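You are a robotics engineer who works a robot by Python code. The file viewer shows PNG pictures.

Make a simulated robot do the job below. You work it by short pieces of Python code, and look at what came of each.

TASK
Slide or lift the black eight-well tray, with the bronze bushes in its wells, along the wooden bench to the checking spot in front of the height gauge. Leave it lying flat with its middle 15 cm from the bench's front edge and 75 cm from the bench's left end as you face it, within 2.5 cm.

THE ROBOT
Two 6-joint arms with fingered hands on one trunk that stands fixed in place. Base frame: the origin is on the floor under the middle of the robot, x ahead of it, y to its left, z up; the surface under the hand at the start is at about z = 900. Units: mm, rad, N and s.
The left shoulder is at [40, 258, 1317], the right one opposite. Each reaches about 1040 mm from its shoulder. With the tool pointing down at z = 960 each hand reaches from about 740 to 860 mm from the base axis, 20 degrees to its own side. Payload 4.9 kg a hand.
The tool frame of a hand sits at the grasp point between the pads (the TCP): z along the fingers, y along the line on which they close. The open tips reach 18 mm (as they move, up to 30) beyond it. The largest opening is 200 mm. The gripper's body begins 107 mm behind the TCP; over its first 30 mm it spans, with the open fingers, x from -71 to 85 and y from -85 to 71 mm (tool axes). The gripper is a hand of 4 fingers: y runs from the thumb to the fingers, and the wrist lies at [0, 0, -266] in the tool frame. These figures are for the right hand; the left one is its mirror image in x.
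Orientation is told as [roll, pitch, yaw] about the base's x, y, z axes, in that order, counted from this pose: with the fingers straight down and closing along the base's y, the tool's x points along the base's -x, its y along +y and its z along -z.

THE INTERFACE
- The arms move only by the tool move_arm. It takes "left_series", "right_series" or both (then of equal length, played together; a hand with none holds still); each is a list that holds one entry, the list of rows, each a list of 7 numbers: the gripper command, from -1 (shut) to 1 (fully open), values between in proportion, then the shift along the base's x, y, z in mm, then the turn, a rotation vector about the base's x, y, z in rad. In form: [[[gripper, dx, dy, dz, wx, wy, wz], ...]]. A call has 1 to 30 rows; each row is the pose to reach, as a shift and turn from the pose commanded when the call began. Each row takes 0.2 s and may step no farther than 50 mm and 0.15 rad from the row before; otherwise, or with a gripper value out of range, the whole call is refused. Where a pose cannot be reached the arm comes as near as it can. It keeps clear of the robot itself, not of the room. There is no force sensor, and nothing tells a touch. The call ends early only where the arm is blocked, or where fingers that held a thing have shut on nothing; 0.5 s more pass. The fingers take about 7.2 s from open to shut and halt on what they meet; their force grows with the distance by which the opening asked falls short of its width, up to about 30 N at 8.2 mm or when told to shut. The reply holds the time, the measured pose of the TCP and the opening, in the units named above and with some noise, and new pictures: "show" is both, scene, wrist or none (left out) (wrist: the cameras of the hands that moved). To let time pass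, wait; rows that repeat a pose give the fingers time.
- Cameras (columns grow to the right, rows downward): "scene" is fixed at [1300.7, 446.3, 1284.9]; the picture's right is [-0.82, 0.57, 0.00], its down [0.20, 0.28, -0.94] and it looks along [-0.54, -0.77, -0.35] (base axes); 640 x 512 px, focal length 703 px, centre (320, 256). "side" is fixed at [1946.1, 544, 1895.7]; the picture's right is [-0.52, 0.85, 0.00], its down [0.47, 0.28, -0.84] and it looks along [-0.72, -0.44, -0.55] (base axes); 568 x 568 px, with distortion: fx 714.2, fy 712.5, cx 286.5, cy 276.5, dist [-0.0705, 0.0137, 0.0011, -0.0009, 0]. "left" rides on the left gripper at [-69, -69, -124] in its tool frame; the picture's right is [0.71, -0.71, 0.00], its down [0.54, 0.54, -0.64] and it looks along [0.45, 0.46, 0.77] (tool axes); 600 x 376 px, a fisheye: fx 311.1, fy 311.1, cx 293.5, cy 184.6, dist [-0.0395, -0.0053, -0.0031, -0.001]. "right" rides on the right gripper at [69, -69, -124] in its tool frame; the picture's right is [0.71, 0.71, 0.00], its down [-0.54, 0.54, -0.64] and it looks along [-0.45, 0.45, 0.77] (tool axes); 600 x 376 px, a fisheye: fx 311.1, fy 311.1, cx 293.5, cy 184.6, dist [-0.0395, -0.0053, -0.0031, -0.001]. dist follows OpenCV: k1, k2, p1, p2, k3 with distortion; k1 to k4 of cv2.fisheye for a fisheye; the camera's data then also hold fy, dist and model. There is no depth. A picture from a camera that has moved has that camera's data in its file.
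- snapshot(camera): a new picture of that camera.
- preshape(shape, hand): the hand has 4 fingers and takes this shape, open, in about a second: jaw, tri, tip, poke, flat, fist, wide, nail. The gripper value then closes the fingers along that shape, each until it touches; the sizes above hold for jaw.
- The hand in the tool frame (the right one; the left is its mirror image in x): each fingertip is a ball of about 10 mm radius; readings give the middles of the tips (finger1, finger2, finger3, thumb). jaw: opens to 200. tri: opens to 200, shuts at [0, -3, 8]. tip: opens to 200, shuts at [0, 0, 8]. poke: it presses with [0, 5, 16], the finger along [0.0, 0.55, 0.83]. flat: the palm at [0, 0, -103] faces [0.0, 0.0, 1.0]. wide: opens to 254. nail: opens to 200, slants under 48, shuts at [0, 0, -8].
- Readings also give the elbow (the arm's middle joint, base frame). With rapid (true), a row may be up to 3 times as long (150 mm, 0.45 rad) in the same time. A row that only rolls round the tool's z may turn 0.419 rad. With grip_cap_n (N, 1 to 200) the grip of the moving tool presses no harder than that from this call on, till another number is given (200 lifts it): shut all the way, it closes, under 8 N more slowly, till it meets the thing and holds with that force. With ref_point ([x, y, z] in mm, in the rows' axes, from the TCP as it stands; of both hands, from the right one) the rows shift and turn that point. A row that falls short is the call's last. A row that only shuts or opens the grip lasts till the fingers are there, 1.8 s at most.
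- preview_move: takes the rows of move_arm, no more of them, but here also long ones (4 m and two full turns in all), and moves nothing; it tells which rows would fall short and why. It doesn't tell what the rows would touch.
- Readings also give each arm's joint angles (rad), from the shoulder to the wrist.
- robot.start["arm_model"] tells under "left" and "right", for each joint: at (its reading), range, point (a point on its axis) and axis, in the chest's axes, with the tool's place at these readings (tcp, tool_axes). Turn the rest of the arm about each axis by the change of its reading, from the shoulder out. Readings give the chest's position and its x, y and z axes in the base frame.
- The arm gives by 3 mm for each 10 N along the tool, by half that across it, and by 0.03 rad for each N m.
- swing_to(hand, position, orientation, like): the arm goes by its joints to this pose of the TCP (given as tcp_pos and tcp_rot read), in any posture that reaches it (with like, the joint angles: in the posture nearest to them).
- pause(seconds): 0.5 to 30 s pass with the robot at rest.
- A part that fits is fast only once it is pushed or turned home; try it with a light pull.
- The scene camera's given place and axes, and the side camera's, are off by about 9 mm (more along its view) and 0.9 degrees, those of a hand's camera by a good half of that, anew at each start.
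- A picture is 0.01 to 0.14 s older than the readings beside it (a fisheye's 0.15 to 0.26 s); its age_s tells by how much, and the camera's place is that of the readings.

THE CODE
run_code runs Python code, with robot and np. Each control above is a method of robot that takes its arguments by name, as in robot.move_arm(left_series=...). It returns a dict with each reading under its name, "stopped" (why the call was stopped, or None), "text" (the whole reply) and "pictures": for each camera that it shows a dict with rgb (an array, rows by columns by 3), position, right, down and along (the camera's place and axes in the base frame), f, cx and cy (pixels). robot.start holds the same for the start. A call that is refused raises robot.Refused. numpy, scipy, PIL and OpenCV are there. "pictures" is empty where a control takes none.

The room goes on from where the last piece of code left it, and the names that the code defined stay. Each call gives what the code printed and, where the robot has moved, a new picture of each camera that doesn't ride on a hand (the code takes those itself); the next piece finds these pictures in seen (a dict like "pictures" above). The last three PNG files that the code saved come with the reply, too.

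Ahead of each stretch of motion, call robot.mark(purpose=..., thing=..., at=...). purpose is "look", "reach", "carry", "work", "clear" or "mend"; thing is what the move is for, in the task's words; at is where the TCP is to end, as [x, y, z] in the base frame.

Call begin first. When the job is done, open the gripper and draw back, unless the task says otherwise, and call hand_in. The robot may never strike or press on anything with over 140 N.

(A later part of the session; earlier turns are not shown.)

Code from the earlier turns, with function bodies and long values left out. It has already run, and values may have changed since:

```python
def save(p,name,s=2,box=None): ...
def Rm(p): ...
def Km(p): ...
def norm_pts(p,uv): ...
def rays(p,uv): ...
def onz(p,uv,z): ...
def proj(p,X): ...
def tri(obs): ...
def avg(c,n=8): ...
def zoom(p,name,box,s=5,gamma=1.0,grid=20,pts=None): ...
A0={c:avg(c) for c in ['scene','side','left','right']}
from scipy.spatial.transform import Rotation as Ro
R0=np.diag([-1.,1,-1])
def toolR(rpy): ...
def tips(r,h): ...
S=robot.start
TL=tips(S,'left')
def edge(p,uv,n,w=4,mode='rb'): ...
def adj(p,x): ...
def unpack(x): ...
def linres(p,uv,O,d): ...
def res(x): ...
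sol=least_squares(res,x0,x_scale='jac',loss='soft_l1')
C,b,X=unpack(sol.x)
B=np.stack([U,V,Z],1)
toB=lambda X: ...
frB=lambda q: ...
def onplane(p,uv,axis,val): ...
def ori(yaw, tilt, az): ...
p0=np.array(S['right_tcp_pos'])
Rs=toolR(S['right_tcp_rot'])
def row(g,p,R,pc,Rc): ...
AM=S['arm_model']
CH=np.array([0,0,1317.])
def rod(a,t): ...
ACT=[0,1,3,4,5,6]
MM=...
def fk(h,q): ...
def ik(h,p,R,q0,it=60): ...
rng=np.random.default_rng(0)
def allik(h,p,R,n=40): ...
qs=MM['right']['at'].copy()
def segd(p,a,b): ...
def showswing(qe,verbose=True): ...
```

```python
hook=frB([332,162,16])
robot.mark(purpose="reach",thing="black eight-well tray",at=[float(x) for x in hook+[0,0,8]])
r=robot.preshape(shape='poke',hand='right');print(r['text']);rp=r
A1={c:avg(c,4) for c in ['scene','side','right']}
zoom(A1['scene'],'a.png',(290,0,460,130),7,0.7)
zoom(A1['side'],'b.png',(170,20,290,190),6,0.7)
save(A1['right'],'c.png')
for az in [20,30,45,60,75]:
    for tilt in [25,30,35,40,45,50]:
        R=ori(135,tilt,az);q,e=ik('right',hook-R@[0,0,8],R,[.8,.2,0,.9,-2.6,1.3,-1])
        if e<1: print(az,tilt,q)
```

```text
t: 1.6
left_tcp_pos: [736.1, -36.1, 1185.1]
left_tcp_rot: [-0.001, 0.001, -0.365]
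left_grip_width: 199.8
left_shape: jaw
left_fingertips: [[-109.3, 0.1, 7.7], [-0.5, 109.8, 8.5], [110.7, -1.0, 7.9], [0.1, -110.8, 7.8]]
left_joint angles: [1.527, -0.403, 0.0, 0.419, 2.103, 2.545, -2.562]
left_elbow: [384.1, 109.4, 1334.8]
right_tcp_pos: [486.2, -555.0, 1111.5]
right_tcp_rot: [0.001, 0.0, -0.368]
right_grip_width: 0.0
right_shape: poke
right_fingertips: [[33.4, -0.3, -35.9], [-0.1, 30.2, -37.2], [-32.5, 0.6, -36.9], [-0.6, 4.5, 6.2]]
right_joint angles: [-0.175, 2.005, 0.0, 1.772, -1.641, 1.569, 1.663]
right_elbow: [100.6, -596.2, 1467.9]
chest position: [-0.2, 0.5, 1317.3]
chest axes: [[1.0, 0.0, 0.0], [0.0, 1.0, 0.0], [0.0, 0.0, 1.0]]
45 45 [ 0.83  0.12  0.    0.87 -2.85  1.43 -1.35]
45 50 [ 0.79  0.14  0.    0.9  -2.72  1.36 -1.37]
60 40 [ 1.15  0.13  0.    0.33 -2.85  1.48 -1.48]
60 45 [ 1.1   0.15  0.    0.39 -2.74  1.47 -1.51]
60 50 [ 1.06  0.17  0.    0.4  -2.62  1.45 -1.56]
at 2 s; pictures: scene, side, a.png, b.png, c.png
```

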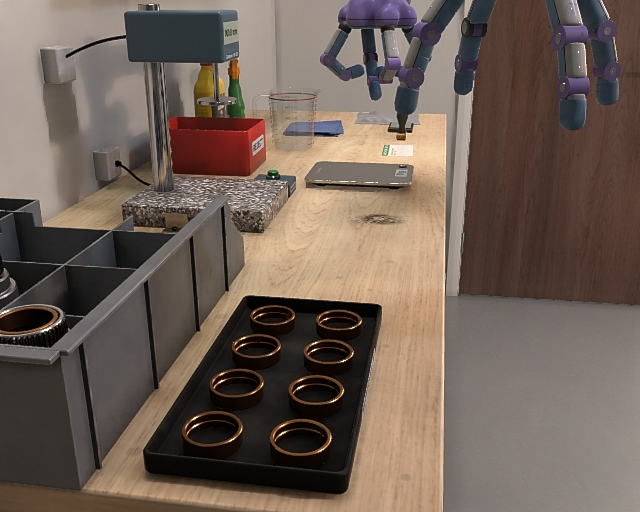

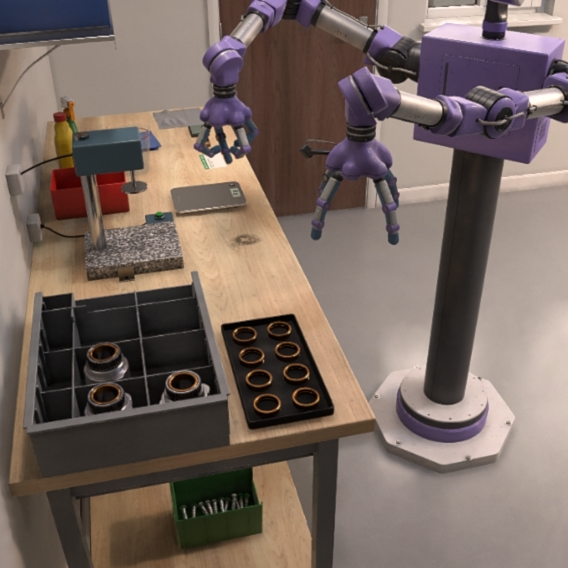

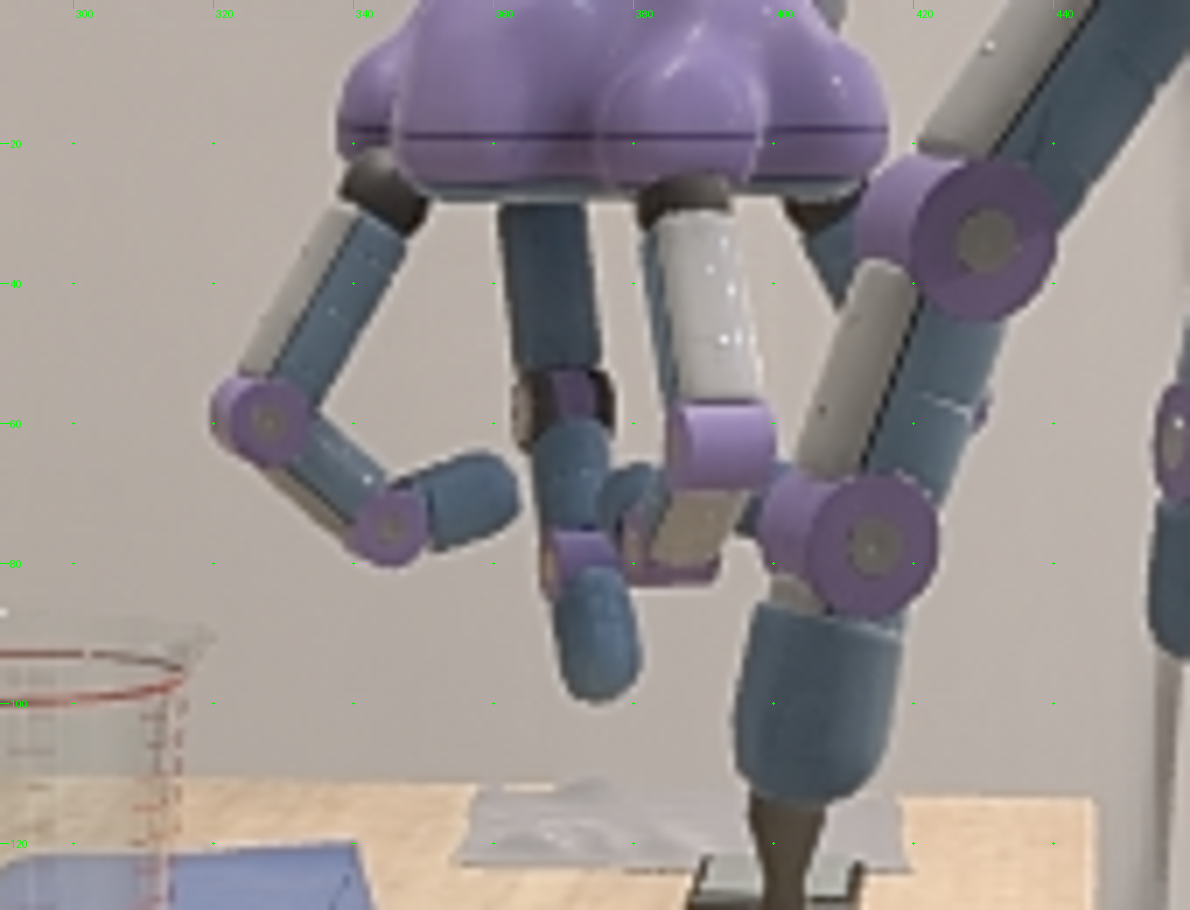

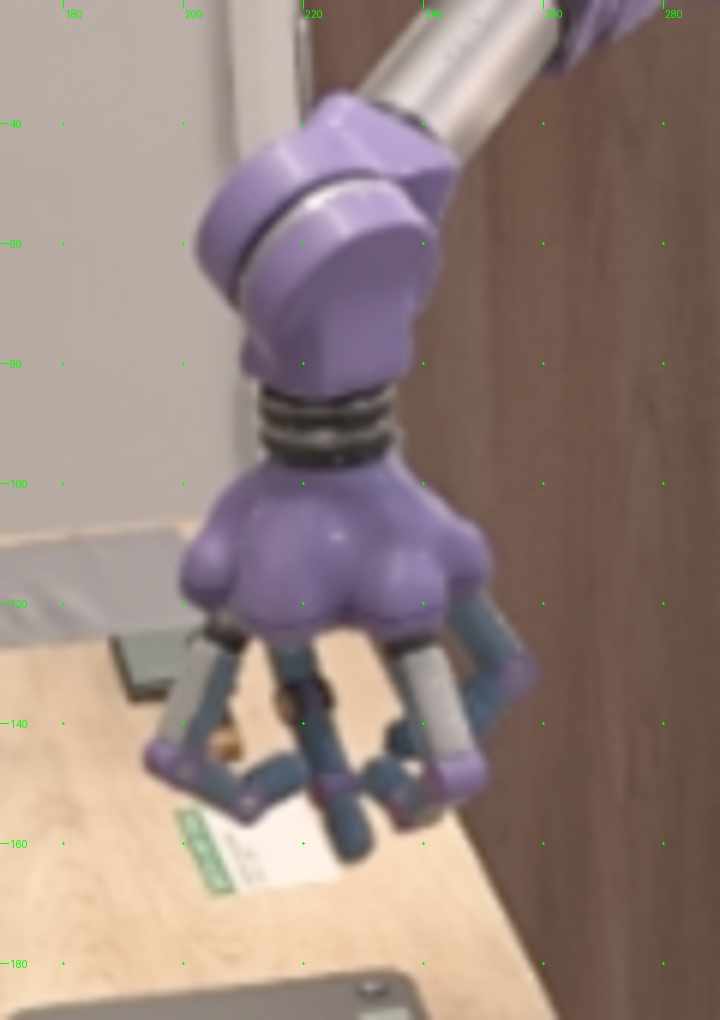

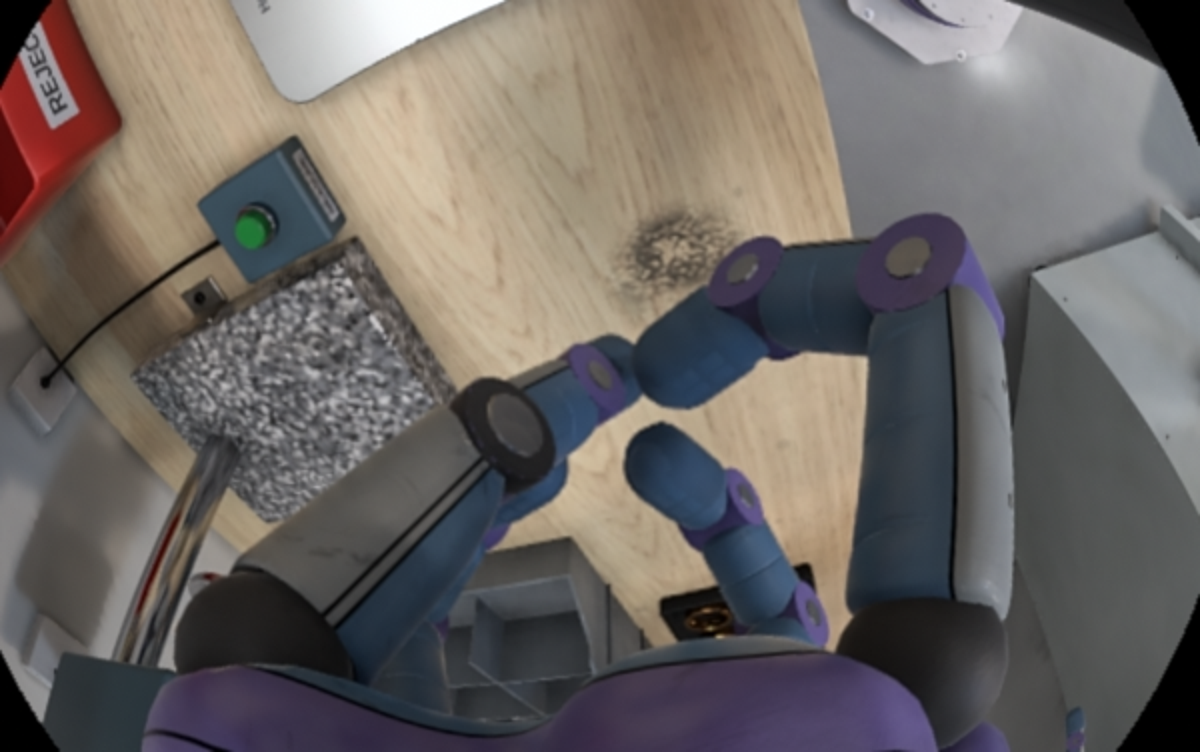

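```python
Rr=toolR(rp['right_tcp_rot']);pr=np.array(rp['right_tcp_pos'])
for n,a,c in [('f3 mid',(328,60),(196.5,145.5)),('f3 dist',(345.3,74.5),(210.3,153.5)),('tip',(374.8,93.8),(227.8,159.3))]:
    Xc,e=tri([(C['scene'],a),(C['side'],c)]);print(n,(Xc-pr)@Rr,e)
TIP=np.array([0,5,6.])
def handsph():
    s=[]
    def cap(a,b,r1,r2,n=4):
        for t in np.linspace(0,1,n): s.append([*(np.array(a)*(1-t)+np.array(b)*t),r1*(1-t)+r2*t])
    cap(TIP,TIP-26*np.array([0,.55,.83]),10,13)
    cap(TIP-26*np.array([0,.55,.83]),[0,-35,-55],13,15)
    for d in [(1,0),(0,1),(-1,0)]:
        f=lambda r,z:[d[0]*r,d[1]*r,z]
        cap(f(32,-37),f(57,-27),11,13);cap(f(57,-27),f(90,-53),13,15);cap(f(90,-53),f(55,-110),15,15)
    s+=[[0,0,-140,72],[69,-69,-124,30],[0,0,-266,70]]
    return np.array(s)
HS=handsph()
def boxd(P,lo,hi): return np.linalg.norm(np.maximum(0,np.maximum(np.array(lo)-P,P-np.array(hi))),axis=1)
OB={'head':([690,355,190],[810,560,350]),'granite':([645,295,0],[925,550,48]),'crate':([0,282,0],[505,680,132]),'red':([1000,410,0],[1200,640,130]),'scale':([935,60,0],[1110,295,22]),'bench':([0,0,-40],[2000,700,0])}
def clear(p,R):
    P=toB(p+HS[:,:3]@R.T);return {k:(boxd(P,*v)-HS[:,3]).min() for k,v in OB.items()}
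def trayclear(p,R,c=(191,161.7)):
    P=toB(p+HS[:,:3]@R.T)-[c[0],c[1],0];r=HS[:,3]
    rim=(boxd(P,[156,-85,0],[160,85,20])-r)
    side=min((boxd(P,[-160,s*83-2,0],[160,s*83+2,20])-r).min() for s in(-1,1))
    ring=min((np.hypot(np.maximum(0,np.hypot(P[:,0]-116,P[:,1]-s*40)-27),np.maximum(0,P[:,2]-18))-r).min() for s in(-1,1))
    return np.round([rim[0],rim[1:8].min(),rim[8:].min(),side,ring,(P[8:,2]-r[8:]).min()],1)
for yaw in [80,90,100,135,170,180,190]:
    R=ori(yaw,18,0);print(yaw,trayclear(frB([337,162,16])-R@TIP,R),round(clear(frB([337,162,16])-R@TIP,R)['crate']))
Ra=ori(180,19,0);pa=frB([332,162,75])-Ra@TIP
qa,e=ik('right',pa,Ra,[1,-.08,0,.8,.5,-1.8,2.2]);print(qa,e)
from scipy.optimize import minimize
def cost(x,show=False):
    qm=np.insert(x,2,0);c=0
    F=[fk('right',qs+(qm-qs)*t) for t in np.linspace(0,1,13)]
    a,bb=F[0][0],F[-1][0]
    for p,R,Ps,As in F:
        cl=clear(p,R)
        c+=max(0,110-cl['head'])**2+max(0,150-cl['bench'])**2+max(0,90-cl['crate'])**2+max(0,segd(p,a,bb)-140)**2+max(0,min(a[2],bb[2])-20-p[2])**2
        c+=max(0,p[1]+360)**2
    c+=sum(np.linalg.norm(F[i+1][0]-F[i][0]) for i in range(12))+np.linalg.norm(bb-pa)
    c+=150*(np.linalg.norm(qm-qs)+np.linalg.norm(qa-qm))
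    return c
o=minimize(cost,[0.1,.3,2.1,.5,-.7,2.],bounds=[(-1,2),(-.2,1.0),(.3,2.35),(-2.6,2.6),(-2,-.6),(-2.8,2.8)],method='L-BFGS-B')
qm=np.insert(o.x,2,0);print(o.fun,qm);showswing(qm)
print([ {k:round(v) for k,v in clear(*fk('right',qs+(qm-qs)*t)[:2]).items()} for t in (0,.3,.5,.7,1)])
```

```text
f3 mid [-84.29 -13.69 -51.16] [array([-0.5,  0.5]), array([ 0.3, -0.3])]
f3 dist [-58.66  10.45 -28.79] [array([-0.1,  0.1]), array([ 0.1, -0.1])]
tip [-0.7   2.63  6.95] [array([ 0.3, -0.2]), array([-0.2,  0.2])]
80 [ 0.   0.8 10.8 26.1 10.4 18.6] 27
90 [ 0.   1.4 16.2 32.8 10.4 18.3] 29
100 [ 0.   1.9 20.2 25.3 10.6 18.6] 32
135 [ 0.   2.7  5.7  8.9  8.  23. ] 30
170 [ 0.   1.7  8.9 21.   6.2 17.3] 50
180 [ 0.   1.2 15.1 30.2  5.7 16.8] 59
190 [ 0.   0.5 19.7 39.9  5.4 16.8] 49
[ 1.11 -0.09  0.    0.68  0.48 -1.76  2.18] 0.040612385629408415
1545.7489248977593 [ 0.23  0.23  0.    1.89 -0.06 -0.6   2.2 ]
      0.0 tcp [853. 135. 208.] wrist [853. 135. 474.] elbow [1154. -112.  562.] 0
      0.1 tcp [784. 124. 186.] wrist [871. 138. 437.] elbow [1180. -106.  502.] 39
      0.2 tcp [714. 118. 190.] wrist [880. 136. 398.] elbow [1195. -106.  439.] 58
      0.3 tcp [654. 118. 217.] wrist [878. 130. 359.] elbow [1197. -109.  374.] 59
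      0.4 tcp [611. 129. 255.] wrist [867. 120. 323.] elbow [1188. -118.  310.] 56
      0.5 tcp [586. 149. 294.] wrist [848. 106. 291.] elbow [1167. -130.  250.] 62
      0.6 tcp [576. 175. 321.] wrist [821.  89. 265.] elbow [1135. -147.  195.] 74
      0.7 tcp [572. 200. 329.] wrist [787.  68. 246.] elbow [1094. -167.  148.] 79
      0.8 tcp [566. 218. 317.] wrist [750.  45. 235.] elbow [1046. -192.  109.] 70
      0.9 tcp [547. 221. 290.] wrist [709.  18. 234.] elbow [ 991. -220.   82.] 43
      1.0 tcp [512. 204. 258.] wrist [668. -10. 241.] elbow [ 934. -251.   66.] 0
[{'head': 123, 'granite': 203, 'crate': 329, 'red': 281, 'scale': 190, 'bench': 192}, {'head': 130, 'granite': 209, 'crate': 210, 'red': 312, 'scale': 206, 'bench': 188}, {'head': 117, 'granite': 225, 'crate': 195, 'red': 306, 'scale': 213, 'bench': 205}, {'head': 111, 'granite': 201, 'crate': 170, 'red': 349, 'scale': 198, 'bench': 176}, {'head': 144, 'granite': 193, 'crate': 108, 'red': 432, 'scale': 282, 'bench': 150}]
at 2 s; pictures: none, as the robot has not moved
```

```python
qm=np.array([0.25,0.22,0,1.87,0.05,-0.75,2.15])
pm,Rmid,_,_=fk('right',qm);print(showswing(qm,False),toB(pm),Ro.from_matrix(Rmid@R0.T).as_euler('xyz'))
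print({k:round(min(clear(*fk('right',qs+(qm-qs)*t)[:2])[k] for t in np.linspace(0,1,21))) for k in OB})
def ease(n,a=0.25):
    t=np.linspace(0,1,1001);v=np.minimum(1,np.minimum(t,1-t)/a);s=np.cumsum(v);s=(s-s[0])/(s[-1]-s[0]);return np.interp(np.arange(1,n+1)/n,t,s)
def rint(Ra,Rb,s): return Ro.from_rotvec(Ro.from_matrix(Rb@Ra.T).as_rotvec()*s).as_matrix()@Ra
Ra=ori(178,18,2);pa=frB([333,162,62])-Ra@TIP
q=qm.copy()
for s in ease(16):
    p=pm+(pa-pm)*np.array([s,s,s**1.6]);R=rint(Rmid,Ra,s);q,e=ik('right',p,R,q);print(np.round(toB(p)),q,round(e,1),round(min(clear(p,R).values())))
print('pull')
Re=ori(178,6,-90)
for s in np.linspace(0,1,12):
    R=rint(Ra,Re,s**1.5);p=frB([337+559*s,162-12*min(1,2*s),16])-R@TIP;q,e=ik('right',p,R,q);print(np.round(toB(p)),q,round(e,1),np.round(toB(fk('right',q)[2][2])),{k:round(v) for k,v in clear(p,R).items()})
pl=np.array(S['left_tcp_pos']);Rl=toolR(S['left_tcp_rot'])
print(ik('left',pl+[25,150,0],Rl,MM['left']['at']))
print(robot.preview_move(left_series=[[[1,12,75,0,0,0,0],[1,25,150,0,0,0,0]]])['text'])
```

```text
107.59926621634177 [509.95 210.95 228.77] [-0.65  1.49  2.34]
{'head': 87, 'granite': 144, 'crate': 91, 'red': 281, 'scale': 190, 'bench': 128}
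[508. 210. 229.] [ 0.26  0.22  0.    1.87  0.07 -0.77  2.14] 0.0 96
[502. 209. 228.] [ 0.28  0.2   0.    1.87  0.11 -0.83  2.12] 0.0 98
[493. 206. 225.] [ 0.31  0.18  0.    1.86  0.17 -0.94  2.1 ] 0.0 102
[480. 202. 220.] [ 0.36  0.14  0.    1.85  0.23 -1.07  2.08] 0.0 102
[465. 198. 211.] [ 0.42  0.1   0.    1.81  0.29 -1.21  2.08] 0.0 99
[450. 193. 201.] [ 0.48  0.07  0.    1.76  0.33 -1.34  2.09] 0.0 95
[435. 189. 189.] [ 0.54  0.04  0.    1.7   0.37 -1.46  2.1 ] 0.0 91
[420. 184. 176.] [ 0.6   0.01  0.    1.62  0.4  -1.56  2.12] 0.0 86
[405. 180. 161.] [ 0.67 -0.02  0.    1.52  0.43 -1.65  2.15] 0.0 81
[390. 175. 145.] [ 0.73 -0.04  0.    1.41  0.45 -1.72  2.18] 0.0 76
[375. 171. 127.] [ 0.8  -0.05  0.    1.28  0.47 -1.78  2.2 ] 0.0 69
[360. 166. 108.] [ 0.88 -0.06  0.    1.12  0.49 -1.8   2.22] 0.0 63
[347. 162.  91.] [ 0.97 -0.07  0.    0.95  0.5  -1.8   2.22] 0.0 60
[338. 160.  78.] [ 1.04 -0.08  0.    0.79  0.5  -1.78  2.22] 0.0 60
[333. 158.  70.] [ 1.1  -0.08  0.    0.67  0.49 -1.74  2.21] 0.0 55
[331. 157.  68.] [ 1.12 -0.08  0.    0.63  0.48 -1.73  2.2 ] 0.0 52
pull
[335. 157.  22.] [ 1.09 -0.08  0.    0.58  0.44 -1.62  2.15] 0.0 [ 692. -165.  269.] {'head': 320, 'granite': 234, 'crate': 58, 'red': 606, 'scale': 509, 'bench': 6}
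[385. 155.  22.] [ 0.91 -0.03  0.    0.91  0.56 -1.83  2.2 ] 0.0 [ 725. -175.  210.] {'head': 282, 'granite': 189, 'crate': 59, 'red': 560, 'scale': 459, 'bench': 6}
[436. 153.  22.] [ 0.79  0.02  0.    1.12  0.67 -1.98  2.25] 0.0 [ 757. -179.  175.] {'head': 246, 'granite': 147, 'crate': 61, 'red': 514, 'scale': 410, 'bench': 6}
[487. 151.  22.] [ 0.7   0.09  0.    1.27  0.8  -2.11  2.3 ] 0.0 [ 791. -179.  150.] {'head': 216, 'granite': 112, 'crate': 62, 'red': 469, 'scale': 360, 'bench': 6}
[538. 149.  22.] [ 0.62  0.16  0.    1.4   0.94 -2.23  2.37] 0.0 [ 828. -176.  133.] {'head': 194, 'granite': 89, 'crate': 64, 'red': 426, 'scale': 312, 'bench': 6}
[588. 147.  22.] [ 0.55  0.26  0.    1.51  1.09 -2.33  2.44] 0.0 [ 869. -170.  122.] {'head': 177, 'granite': 86, 'crate': 70, 'red': 384, 'scale': 263, 'bench': 6}
[639. 146.  22.] [ 0.48  0.36  0.    1.59  1.24 -2.41  2.51] 0.0 [ 915. -162.  119.] {'head': 164, 'granite': 86, 'crate': 98, 'red': 344, 'scale': 216, 'bench': 6}
[689. 146.  22.] [ 0.41  0.49  0.    1.65  1.39 -2.45  2.57] 0.0 [ 965. -153.  124.] {'head': 159, 'granite': 85, 'crate': 135, 'red': 305, 'scale': 169, 'bench': 6}
[740. 146.  22.] [ 0.34  0.63  0.    1.7   1.52 -2.44  2.6 ] 0.0 [1019. -145.  138.] {'head': 157, 'granite': 82, 'crate': 176, 'red': 269, 'scale': 124, 'bench': 6}
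[791. 146.  22.] [ 0.25  0.79  0.    1.74  1.62 -2.37  2.59] 0.0 [1075. -138.  165.] {'head': 154, 'granite': 80, 'crate': 209, 'red': 238, 'scale': 80, 'bench': 6}
[841. 146.  22.] [ 0.14  0.97  0.    1.76  1.7  -2.24  2.54] 0.0 [1130. -132.  208.] {'head': 153, 'granite': 78, 'crate': 245, 'red': 214, 'scale': 44, 'bench': 6}
[892. 146.  21.] [-0.02  1.2   0.    1.77  1.77 -2.02  2.46] 0.0 [1180. -126.  276.] {'head': 160, 'granite': 75, 'crate': 284, 'red': 197, 'scale': 14, 'bench': 6}
(array([ 1.39, -0.21,  0.  ,  0.7 ,  1.68,  2.86, -3.  ]), np.float64(54.959684726414245))
left hand would fall short: row 2 (row 2: joint 5, 6 at its end (1 is at the shoulder); short by 52.0 mm and 0.0 rad; no clear posture reaches the last pose from here; it does with the tool turned by [0.105, -0.244, 0.0] rad about the base axes)
left fingertips at the last pose, as now bent (base frame): [[864.0, 75.0, 1178.0], [801.0, 217.0, 1178.0], [659.0, 154.0, 1178.0], [722.0, 11.0, 1178.0]]
at 2 s; pictures: scene, side
```

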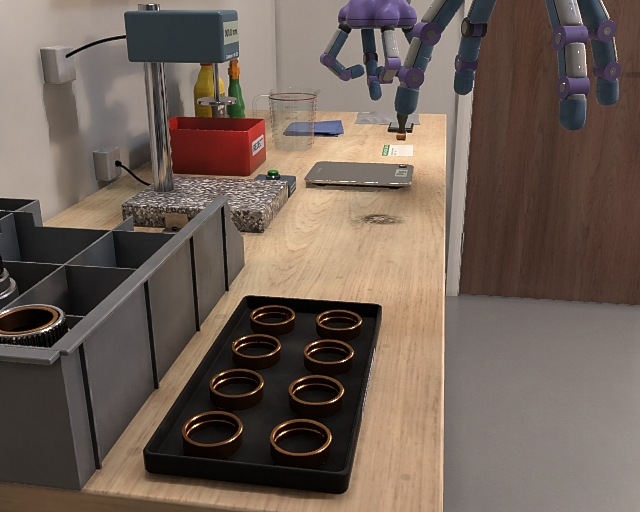

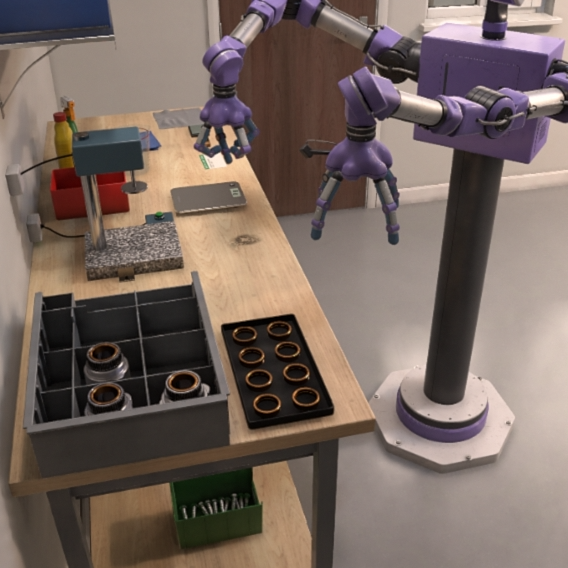

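```python
qm=np.array([0.24,0.22,0,1.88,-0.03,-0.65,2.18])
pm,Rmid,_,_=fk('right',qm)
print({k:round(min(clear(*fk('right',qs+(qm-qs)*t)[:2])[k] for t in np.linspace(0,1,21))) for k in OB})
L=lambda a:[float(x) for x in a]
robot.mark(purpose="reach",thing="black eight-well tray",at=L(frB([333,162,16])-Ra@TIP))
r=robot.swing_to(hand='right',position=L(pm),orientation=L(Ro.from_matrix(Rmid@R0.T).as_euler('xyz')),like=L(qm))
print(r['text'],pm);r1=r
```

```text
{'head': 101, 'granite': 160, 'crate': 100, 'red': 281, 'scale': 190, 'bench': 145}
Traceback (most recent call last):
  File "code13", line 7, in <module>
    r=robot.swing_to(hand='right',position=L(pm),orientation=L(Ro.from_matrix(Rmid@R0.T).as_euler('xyz')),like=L(qm))
Refused: it found no way there; nothing moved
at 2 s; pictures: scene, side
```

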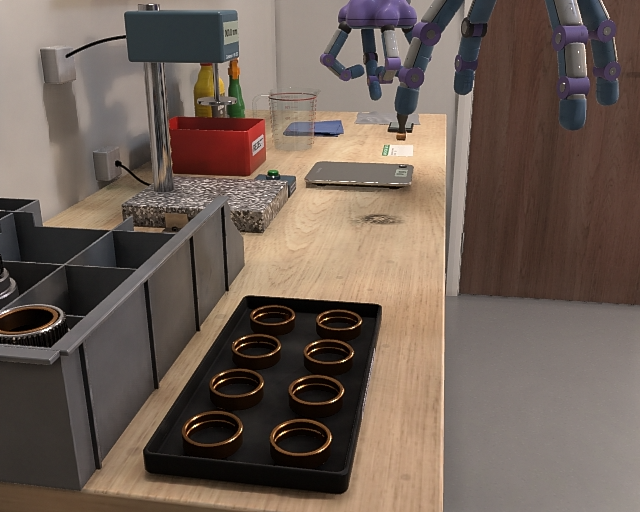

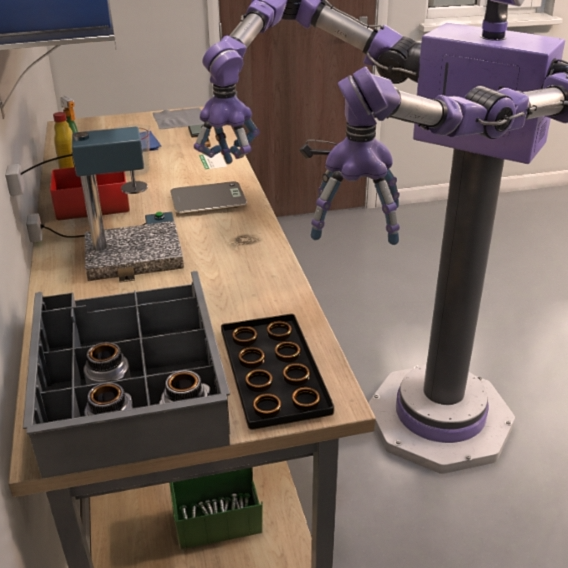

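```python
print(pm,Ro.from_matrix(Rmid@R0.T).as_euler('xyz'));showswing(qm)
for n,(p,R) in {'via':(pm,Rmid),'above':(pa,Ra),'mid':fk('right',np.array([.54,.04,0,1.7,.37,-1.46,2.1]))[:2],'half':fk('right',qs+(qm-qs)*.55)[:2]}.items():
    print(n,robot.preview_move(right_series=[[L(row(-1,p,R,p0,Rs))]])['text'])
```

```text
[ 777.76 -360.76 1155.32] [-1.95  1.5   1.03]
      0.0 tcp [853. 135. 208.] wrist [853. 135. 474.] elbow [1154. -112.  562.] 0
      0.1 tcp [783. 125. 187.] wrist [871. 138. 437.] elbow [1180. -106.  502.] 38
      0.2 tcp [713. 120. 193.] wrist [880. 137. 398.] elbow [1195. -106.  439.] 54
      0.3 tcp [652. 122. 221.] wrist [879. 131. 360.] elbow [1197. -109.  374.] 55
      0.4 tcp [610. 134. 261.] wrist [868. 121. 324.] elbow [1188. -117.  310.] 56
      0.5 tcp [587. 156. 299.] wrist [848. 107. 292.] elbow [1166. -130.  249.] 68
      0.6 tcp [578. 183. 325.] wrist [820.  90. 266.] elbow [1134. -146.  194.] 82
      0.7 tcp [576. 209. 331.] wrist [786.  70. 248.] elbow [1092. -166.  147.] 88
      0.8 tcp [568. 226. 316.] wrist [748.  46. 238.] elbow [1042. -191.  109.] 77
      0.9 tcp [548. 228. 286.] wrist [707.  20. 237.] elbow [ 987. -218.   82.] 47
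      1.0 tcp [511. 208. 251.] wrist [665.  -8. 245.] elbow [ 929. -250.   67.] 0
via right hand would fall short: row 1 (row 1: the arm can't take that pose from this posture; short by 184.0 mm and 1.588 rad; another posture of the arm reaches the last pose)
right fingertips at the last pose, as now bent (base frame): [[741.0, -356.0, 1188.0], [737.0, -384.0, 1153.0], [743.0, -352.0, 1123.0], [783.0, -365.0, 1156.0]]
above right hand would fall short: row 1 (row 1: joint 2 at its end (1 is at the shoulder); short by 376.0 mm and 1.937 rad; another posture of the arm reaches the last pose)
right fingertips at the last pose, as now bent (base frame): [[888.0, -198.0, 1017.0], [856.0, -227.0, 1007.0], [826.0, -195.0, 997.0], [870.0, -200.0, 966.0]]
mid right hand would fall short: row 1 (row 1: joint 2 at its end (1 is at the shoulder); short by 109.0 mm and 0.75 rad; another posture of the arm reaches the last pose)
right fingertips at the last pose, as now bent (base frame): [[804.0, -293.0, 1142.0], [782.0, -320.0, 1114.0], [769.0, -288.0, 1087.0], [821.0, -298.0, 1092.0]]
half right hand would fall short: row 1 (row 1: the arm can't take that pose from this posture; short by 202.0 mm and 1.309 rad; another posture of the arm reaches the last pose)
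right fingertips at the last pose, as now bent (base frame): [[654.0, -374.0, 1223.0], [670.0, -411.0, 1242.0], [686.0, -428.0, 1205.0], [707.0, -382.0, 1223.0]]
at 2 s; pictures: scene, side
```

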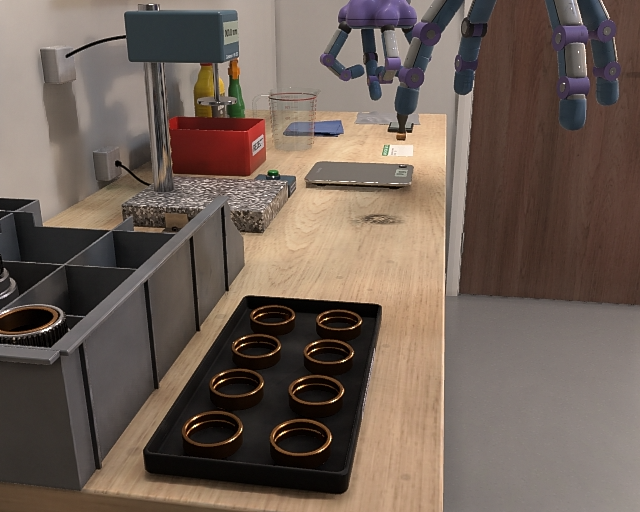

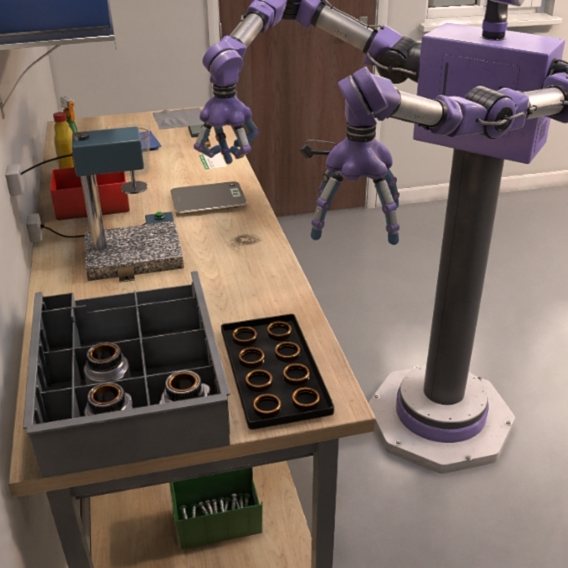

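```python
ql=MM['left']['at'].copy();dq=np.array([-0.08,0.25,0,0.22,0,0,0])
pl0,Rl0,_,_=fk('left',ql)
rows=[]
for s in ease(8):
    p,R,_,_=fk('left',ql+dq*s);rows.append(L(row(1,p,R,pl0,Rl0)))
print(np.array(rows));pv=robot.preview_move(left_series=[rows])['text'];print(pv)
if 'fall short' not in pv:
    robot.mark(purpose="clear",thing="room for the right hand at the black eight-well tray",at=L(p))
    r=robot.move_arm(left_series=[rows]);print(r['text'])
    Rt=fk('left',r['left_joint angles'])[1]
    np.set_printoptions(precision=3);print(Ro.from_matrix(Rt@R0.T).as_euler('xyz'),Ro.from_matrix(Rt@R0.T).as_euler('XYZ'))
```

```text
[[  1.     3.89   6.92   1.05  -0.    -0.01   0.01]
 [  1.    15.    27.95   4.11  -0.01  -0.02   0.04]
 [  1.    28.58  56.77   8.04  -0.02  -0.04   0.08]
 [  1.    40.73  86.48  11.87  -0.03  -0.06   0.13]
 [  1.    51.4  116.96  15.64  -0.03  -0.09   0.17]
 [  1.    60.53 148.1   19.4   -0.04  -0.11   0.21]
 [  1.    66.34 171.75  22.24  -0.04  -0.13   0.24]
 [  1.    68.06 179.65  23.18  -0.04  -0.13   0.25]]
every row is in reach
left fingertips at the last pose, as now bent (base frame): [[914.0, 131.0, 1216.0], [818.0, 253.0, 1200.0], [697.0, 156.0, 1186.0], [793.0, 34.0, 1202.0]]
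t: 3.6
left_tcp_pos: [805.6, 144.3, 1209.4]
left_tcp_rot: [-0.008, -0.137, -0.113]
left_grip_width: 199.9
left_shape: jaw
left_fingertips: [[-109.3, 0.1, 7.7], [-0.5, 109.8, 8.5], [110.7, -1.0, 7.9], [0.1, -110.8, 7.8]]
left_joint angles: [1.449, -0.154, 0.0, 0.637, 2.103, 2.545, -2.562]
left_elbow: [410.0, 202.5, 1303.9]
right_tcp_pos: [486.1, -555.0, 1111.4]
right_tcp_rot: [0.001, 0.0, -0.368]
right_grip_width: 0.0
right_shape: poke
right_fingertips: [[33.0, -0.3, -37.7], [-0.3, 33.9, -38.5], [-34.2, 0.3, -39.5], [0.8, 0.0, 8.5]]
right_joint angles: [-0.173, 2.004, 0.0, 1.772, -1.641, 1.569, 1.663]
right_elbow: [98.8, -594.5, 1465.9]
left joints allow a turn about the tool's z of: [0.349, -5.585]
chest position: [-0.2, 0.5, 1317.3]
chest axes: [[1.0, -0.0001, 0.0], [0.0001, 1.0, 0.0], [0.0, 0.0, 1.0]]
[-0.006 -0.137 -0.115] [-0.022 -0.136 -0.116]
at 4 s; pictures: scene, side
```

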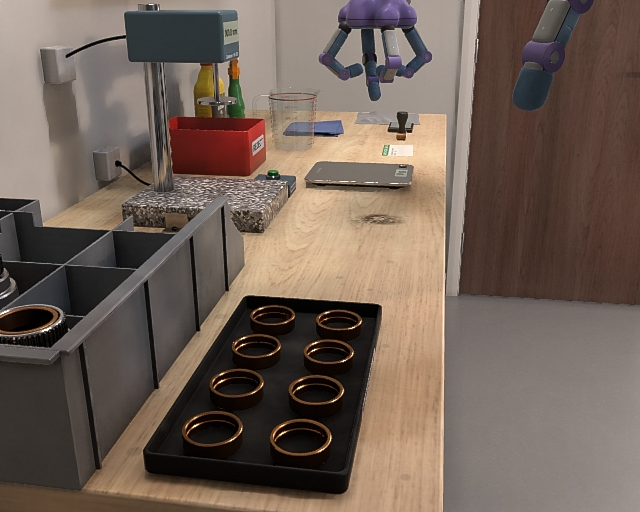

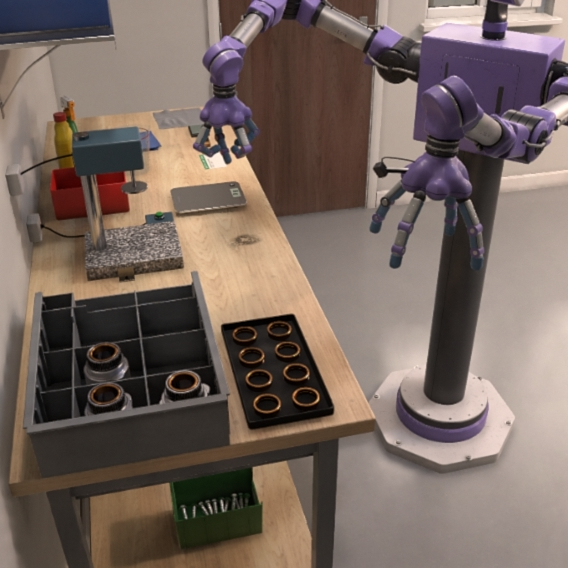

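```python
TIP=np.array([0,0,8.]);rL=r
robot.mark(purpose="reach",thing="black eight-well tray",at=L(frB([333,162,16])-Ra@TIP))
try:
    r=robot.swing_to(hand='right',position=L(pm),orientation=L(Ro.from_matrix(Rmid@R0.T).as_euler('xyz')),like=L(qm))
    print(r['text'],pm);r1=r
except robot.Refused as e: print('refused',e)
```

```text
refused it found no way there; nothing moved
at 4 s; pictures: scene, side
```

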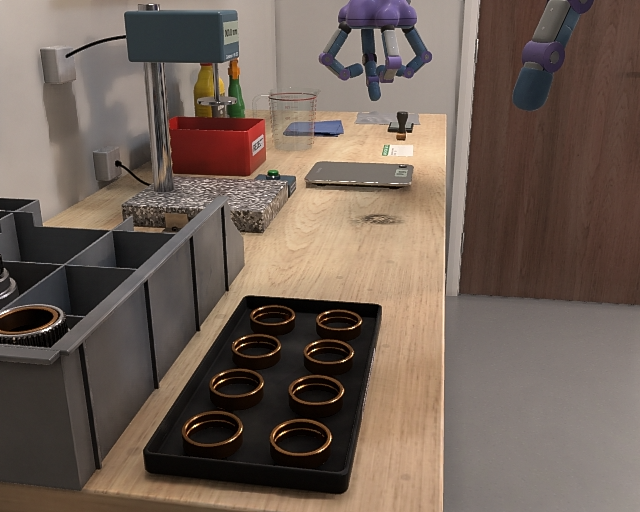

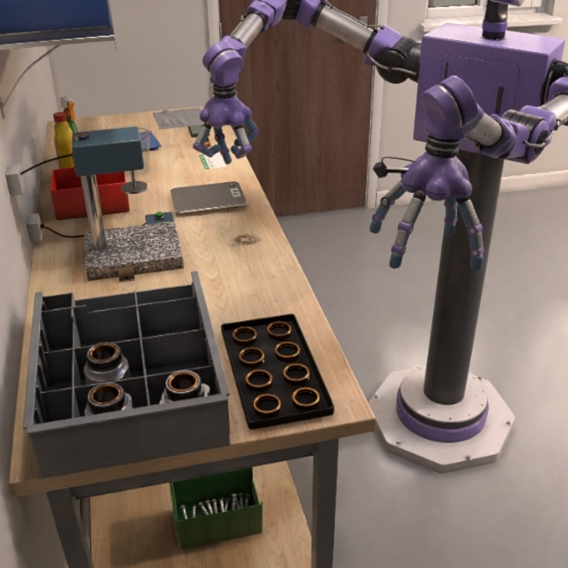

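```python
def report(q0,q1):
    F=[fk('right',q0+(q1-q0)*t) for t in np.linspace(0,1,31)];a,bb=F[0][0],F[-1][0]
    return dict(end=np.round(toB(bb)),dev=round(max(segd(f[0],a,bb) for f in F)),sink=round(min(a[2],bb[2])-min(f[0][2] for f in F)),vmax=round(max(toB(f[0])[1] for f in F)),**{k:round(min(clear(*f[:2])[k] for f in F)) for k in ['head','crate','bench']})
np.set_printoptions(precision=2)
for q in allik('right',pm,Rmid,60): print(q,report(qs,q))
cands=[[0.25,0.10,0,2.05,-0.05,-0.6,2.15],[0.35,0.10,0,1.9,-0.1,-0.5,2.1],[0.2,0.15,0,2.15,-0.1,-0.5,1.9],[0.45,0.1,0,1.7,-0.3,-0.45,1.9],[0.2,0.3,0,2.0,-0.8,0.45,1.9],[0.1,0.6,0,1.9,-1.0,0.6,1.9],[0.0,0.9,0,1.9,-1.3,1.0,1.8]]
for q in cands: print(q,report(qs,np.array(q)))
```

```text
[ 0.24  0.22  0.    1.88 -0.03 -0.65  2.18] {'end': array([511., 208., 251.]), 'dev': 88, 'sink': 22, 'vmax': 229, 'head': 102, 'crate': 100, 'bench': 145}
[ 0.24  0.22  0.    1.88  2.78  0.65 -1.3 ] {'end': array([511., 208., 251.]), 'dev': 296, 'sink': 7, 'vmax': 293, 'head': 47, 'crate': 95, 'bench': 142}
[0.25, 0.1, 0, 2.05, -0.05, -0.6, 2.15] {'end': array([499., 143., 362.]), 'dev': 92, 'sink': 27, 'vmax': 158, 'head': 123, 'crate': 183, 'bench': 168}
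[0.35, 0.1, 0, 1.9, -0.1, -0.5, 2.1] {'end': array([473., 178., 369.]), 'dev': 77, 'sink': 20, 'vmax': 195, 'head': 123, 'crate': 159, 'bench': 174}
[0.2, 0.15, 0, 2.15, -0.1, -0.5, 1.9] {'end': array([525., 112., 408.]), 'dev': 123, 'sink': 31, 'vmax': 135, 'head': 123, 'crate': 215, 'bench': 164}
[0.45, 0.1, 0, 1.7, -0.3, -0.45, 1.9] {'end': array([455., 235., 344.]), 'dev': 62, 'sink': 14, 'vmax': 254, 'head': 71, 'crate': 114, 'bench': 180}
[0.2, 0.3, 0, 2.0, -0.8, 0.45, 1.9] {'end': array([501.,  10., 453.]), 'dev': 142, 'sink': 42, 'vmax': 135, 'head': 123, 'crate': 206, 'bench': 154}
[0.1, 0.6, 0, 1.9, -1.0, 0.6, 1.9] {'end': array([508.,  43., 321.]), 'dev': 97, 'sink': 48, 'vmax': 135, 'head': 123, 'crate': 184, 'bench': 147}
[0.0, 0.9, 0, 1.9, -1.3, 1.0, 1.8] {'end': array([560.,  -5., 202.]), 'dev': 66, 'sink': 63, 'vmax': 135, 'head': 123, 'crate': 199, 'bench': 124}
at 4 s; pictures: none, as the robot has not moved
```

```python
def swing(q):
    p,R,_,_=fk('right',np.array(q,float))
    return robot.swing_to(hand='right',position=L(p),orientation=L(Ro.from_matrix(R@R0.T).as_euler('xyz')),like=L(q))
for q in [[0.28,0.10,0,2.0,0.0,-0.8,2.15],cands[0],cands[1],list(qs+(np.array(cands[1])-qs)*0.58)]:
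    print(q,report(qs,np.array(q)))
    try:
        r=swing(q);print(r['text']);r1=r;break
    except robot.Refused as e: print('refused',e)
```

```text
[0.28, 0.1, 0, 2.0, 0.0, -0.8, 2.15] {'end': array([496., 168., 311.]), 'dev': 79, 'sink': 23, 'vmax': 199, 'head': 123, 'crate': 147, 'bench': 171}
refused it found no way there; nothing moved
[0.25, 0.1, 0, 2.05, -0.05, -0.6, 2.15] {'end': array([499., 143., 362.]), 'dev': 92, 'sink': 27, 'vmax': 158, 'head': 123, 'crate': 183, 'bench': 168}
refused it found no way there; nothing moved
[0.35, 0.1, 0, 1.9, -0.1, -0.5, 2.1] {'end': array([473., 178., 369.]), 'dev': 77, 'sink': 20, 'vmax': 195, 'head': 123, 'crate': 159, 'bench': 174}
refused it found no way there; nothing moved
[np.float64(0.12991579999999997), np.float64(0.8999698000000003), np.float64(0.0), np.float64(1.8458158), np.float64(-0.7466908000000001), np.float64(0.3687070000000001), np.float64(1.9165104)] {'end': array([560., 150., 356.]), 'dev': 83, 'sink': 20, 'vmax': 150, 'head': 123, 'crate': 208, 'bench': 174}
refused it found no way there; nothing moved
at 4 s; pictures: scene, side
```

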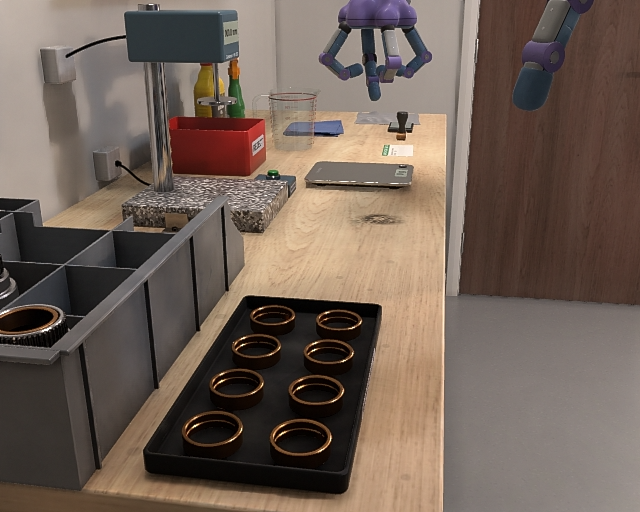

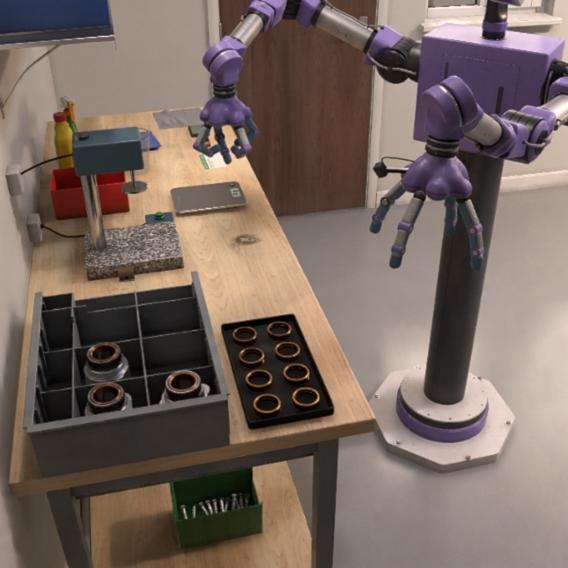

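```python
pf0,Rf0,_,_=fk('right',qs)
def jrows(qlist,pc=None,Rc=None):
    pc=pf0 if pc is None else pc;Rc=Rf0 if Rc is None else Rc
    return [L(row(-1,*fk('right',q)[:2],pc,Rc)) for q in qlist]
def steps(rows):
    a=np.r_[np.zeros((1,7)),np.array(rows)];Rr=Ro.from_rotvec(a[:,4:])
    return np.linalg.norm(np.diff(a[:,1:4],axis=0),axis=1).max().round(1),(Rr[1:]*Rr[:-1].inv()).magnitude().max().round(3)
for qe in [qm,np.array(cands[1]),np.array([0.28,0.10,0,2.0,0.0,-0.8,2.15])]:
  for n in [24,30]:
    rows=jrows([qs+(qe-qs)*t for t in np.arange(1,n+1)/n])
    print(qe,n,steps(rows),robot.preview_move(right_series=[rows])['text'].split('\n')[0])
```

```text
[ 0.24  0.22  0.    1.88 -0.03 -0.65  2.18] 24 (np.float64(31.0), np.float64(0.148)) every row is in reach
[ 0.24  0.22  0.    1.88 -0.03 -0.65  2.18] 30 (np.float64(24.8), np.float64(0.119)) every row is in reach
[ 0.35  0.1   0.    1.9  -0.1  -0.5   2.1 ] 24 (np.float64(31.0), np.float64(0.149)) every row is in reach
[ 0.35  0.1   0.    1.9  -0.1  -0.5   2.1 ] 30 (np.float64(24.8), np.float64(0.119)) every row is in reach
[ 0.28  0.1   0.    2.    0.   -0.8   2.15] 24 (np.float64(33.8), np.float64(0.155)) every row is in reach
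[ 0.28  0.1   0.    2.    0.   -0.8   2.15] 30 (np.float64(27.1), np.float64(0.124)) every row is in reach
at 4 s; pictures: scene, side
```

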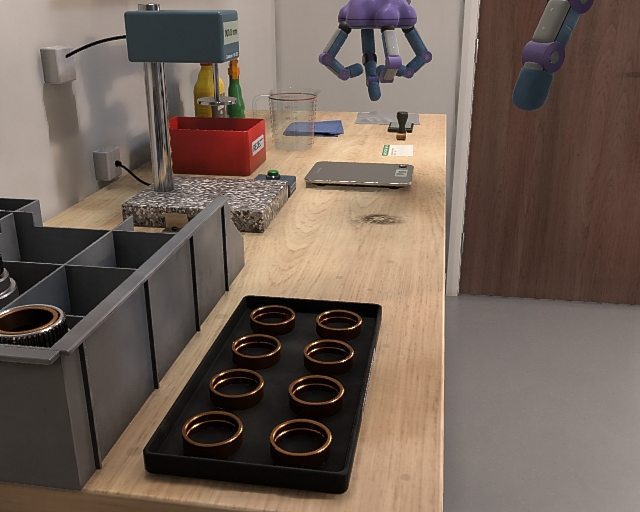

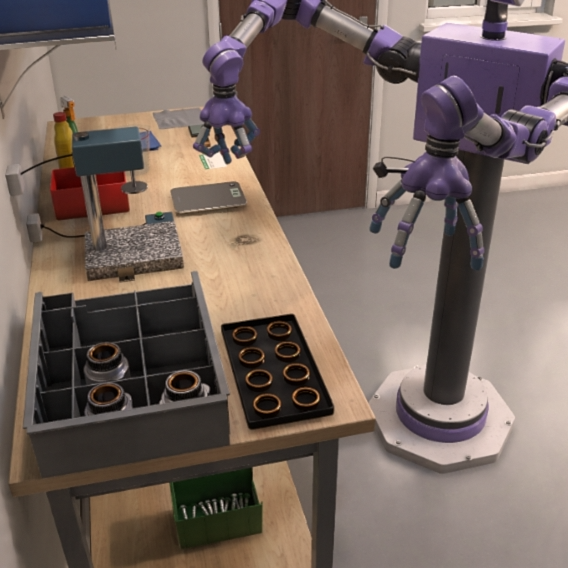

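```python
n=26
rows=jrows([qs+(qm-qs)*t for t in np.arange(1,n+1)/n]);print(steps(rows))
pa=frB([333,162,62])-Ra@TIP;Rh=rint(Ra,Re,.35)
extra=[L(row(-1,p,R,p0,Rs)) for p,R in [(pa,Ra),(frB([337,162,16])-Ra@TIP,Ra),(frB([616,150,16])-Rh@TIP,Rh),(frB([896,150,16])-Re@TIP,Re)]]
pv=robot.preview_move(right_series=[rows+extra])['text'];print(pv)
if 'every row is in reach' in pv:
    robot.mark(purpose="reach",thing="black eight-well tray",at=L(frB([333,162,16])-Ra@TIP))
    r=robot.move_arm(right_series=[rows]);print(r['text'],pm,qm);r1=r
```

```text
(np.float64(28.6), np.float64(0.137))
every row is in reach
right fingertips at the last pose, as now bent (base frame): [[501.0, -591.0, 966.0], [466.0, -624.0, 970.0], [433.0, -589.0, 967.0], [467.0, -595.0, 920.0]]
t: 9.3
left_tcp_pos: [804.9, 142.9, 1208.7]
left_tcp_rot: [-0.004, -0.138, -0.113]
left_grip_width: 199.9
left_shape: jaw
left_fingertips: [[-109.3, 0.1, 7.7], [-0.5, 109.8, 8.5], [110.7, -1.0, 7.9], [0.1, -110.8, 7.8]]
left_joint angles: [1.449, -0.154, 0.0, 0.635, 2.1, 2.545, -2.562]
left_elbow: [410.0, 202.5, 1303.9]
right_tcp_pos: [777.9, -361.3, 1154.2]
right_tcp_rot: [-1.942, 1.504, 1.039]
right_grip_width: 0.0
right_shape: poke
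right_fingertips: [[33.0, -0.3, -37.7], [-0.3, 33.9, -38.5], [-34.2, 0.3, -39.5], [0.8, 0.0, 8.5]]
right_joint angles: [0.241, 0.218, 0.0, 1.88, -0.038, -0.654, 2.185]
right_elbow: [158.5, -338.4, 970.1]
right joints allow a turn about the tool's z of: [0.698, -5.061]
chest position: [-0.3, 0.3, 1317.3]
chest axes: [[1.0, -0.0001, 0.0001], [0.0001, 1.0, 0.0002], [-0.0001, -0.0002, 1.0]] [ 777.76 -360.76 1155.32] [ 0.24  0.22  0.    1.88 -0.03 -0.65  2.18]
at 9 s; pictures: scene, side
```

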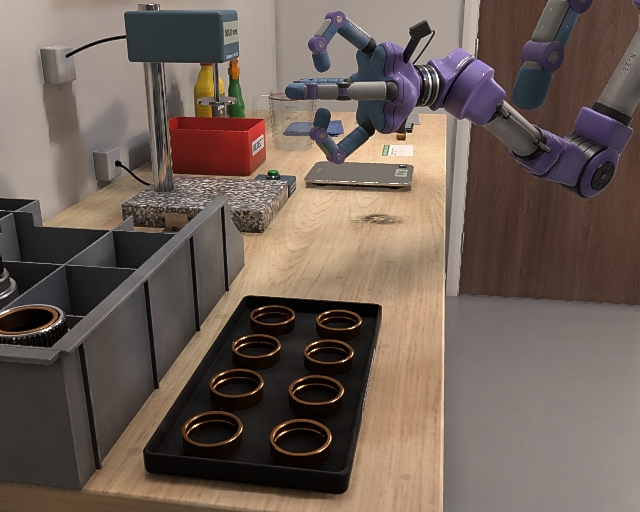

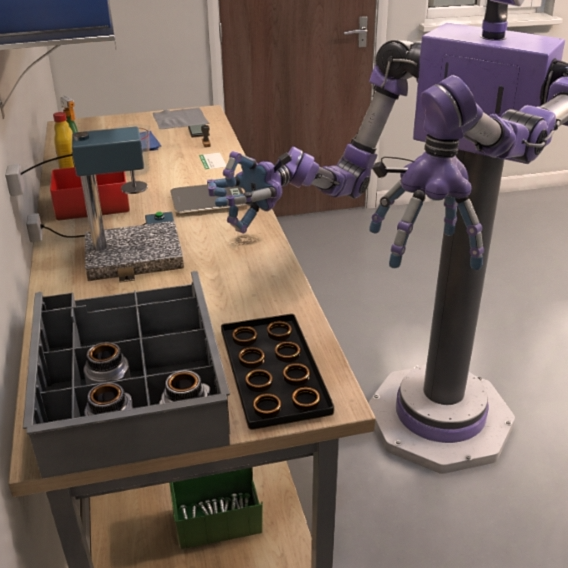

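```python
pc=p0+np.array(rows[-1][1:4]);Rc=Ro.from_rotvec(rows[-1][4:]).as_matrix()@Rs
def go(poses,show=None):
    global pc,Rc
    rows=[L(row(-1,p,R,pc,Rc)) for p,R in poses]
    pv=robot.preview_move(right_series=[rows])['text'];print(steps(rows),pv.split('\n')[0])
    assert 'every row is in reach' in pv
    r=robot.move_arm(right_series=[rows])
    pc,Rc=np.array(poses[-1][0]),poses[-1][1]
    print('stopped',r['stopped'],'tcp',r['right_tcp_pos'],'cmd',pc,'q',r['right_joint angles'],'tips',r['right_fingertips'],'thumb(bench)',toB(tips(r,'right')[3]))
    return r
pa=frB([332,162,52])-Ra@TIP
r2=go([(pc+(pa-pc)*np.array([s,s,s**1.6]),rint(Rc,Ra,s)) for s in ease(14)])
A2={c:avg(c,6) for c in ['scene','side','right']}
T2=tips(r2,'right')
C2=adj(A2['right'],sol.x[18:24])
zoom(A2['scene'],'a.png',(210,180,410,370),6,0.6,pts=proj(C['scene'],T2))
zoom(A2['side'],'b.png',(200,250,330,370),8,0.6,pts=proj(C['side'],T2))
zoom(A2['right'],'c.png',(0,0,600,376),2,0.6,pts=proj(C2,np.r_[T2,X[:8]]),grid=40)
```

```text
(np.float64(30.3), np.float64(0.123)) every row is in reach
stopped None tcp [868.5, -200.4, 963.0] cmd [ 867.71 -201.32  963.54] q [1.124, -0.077, 0.0, 0.606, 0.478, -1.709, 2.192] tips [[33.0, -0.3, -37.7], [-0.3, 33.9, -38.5], [-34.2, 0.3, -39.5], [0.8, 0.0, 8.5]] thumb(bench) [330.18 162.56  51.22]
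at 12 s; pictures: scene, side, a.png, b.png, c.png
```

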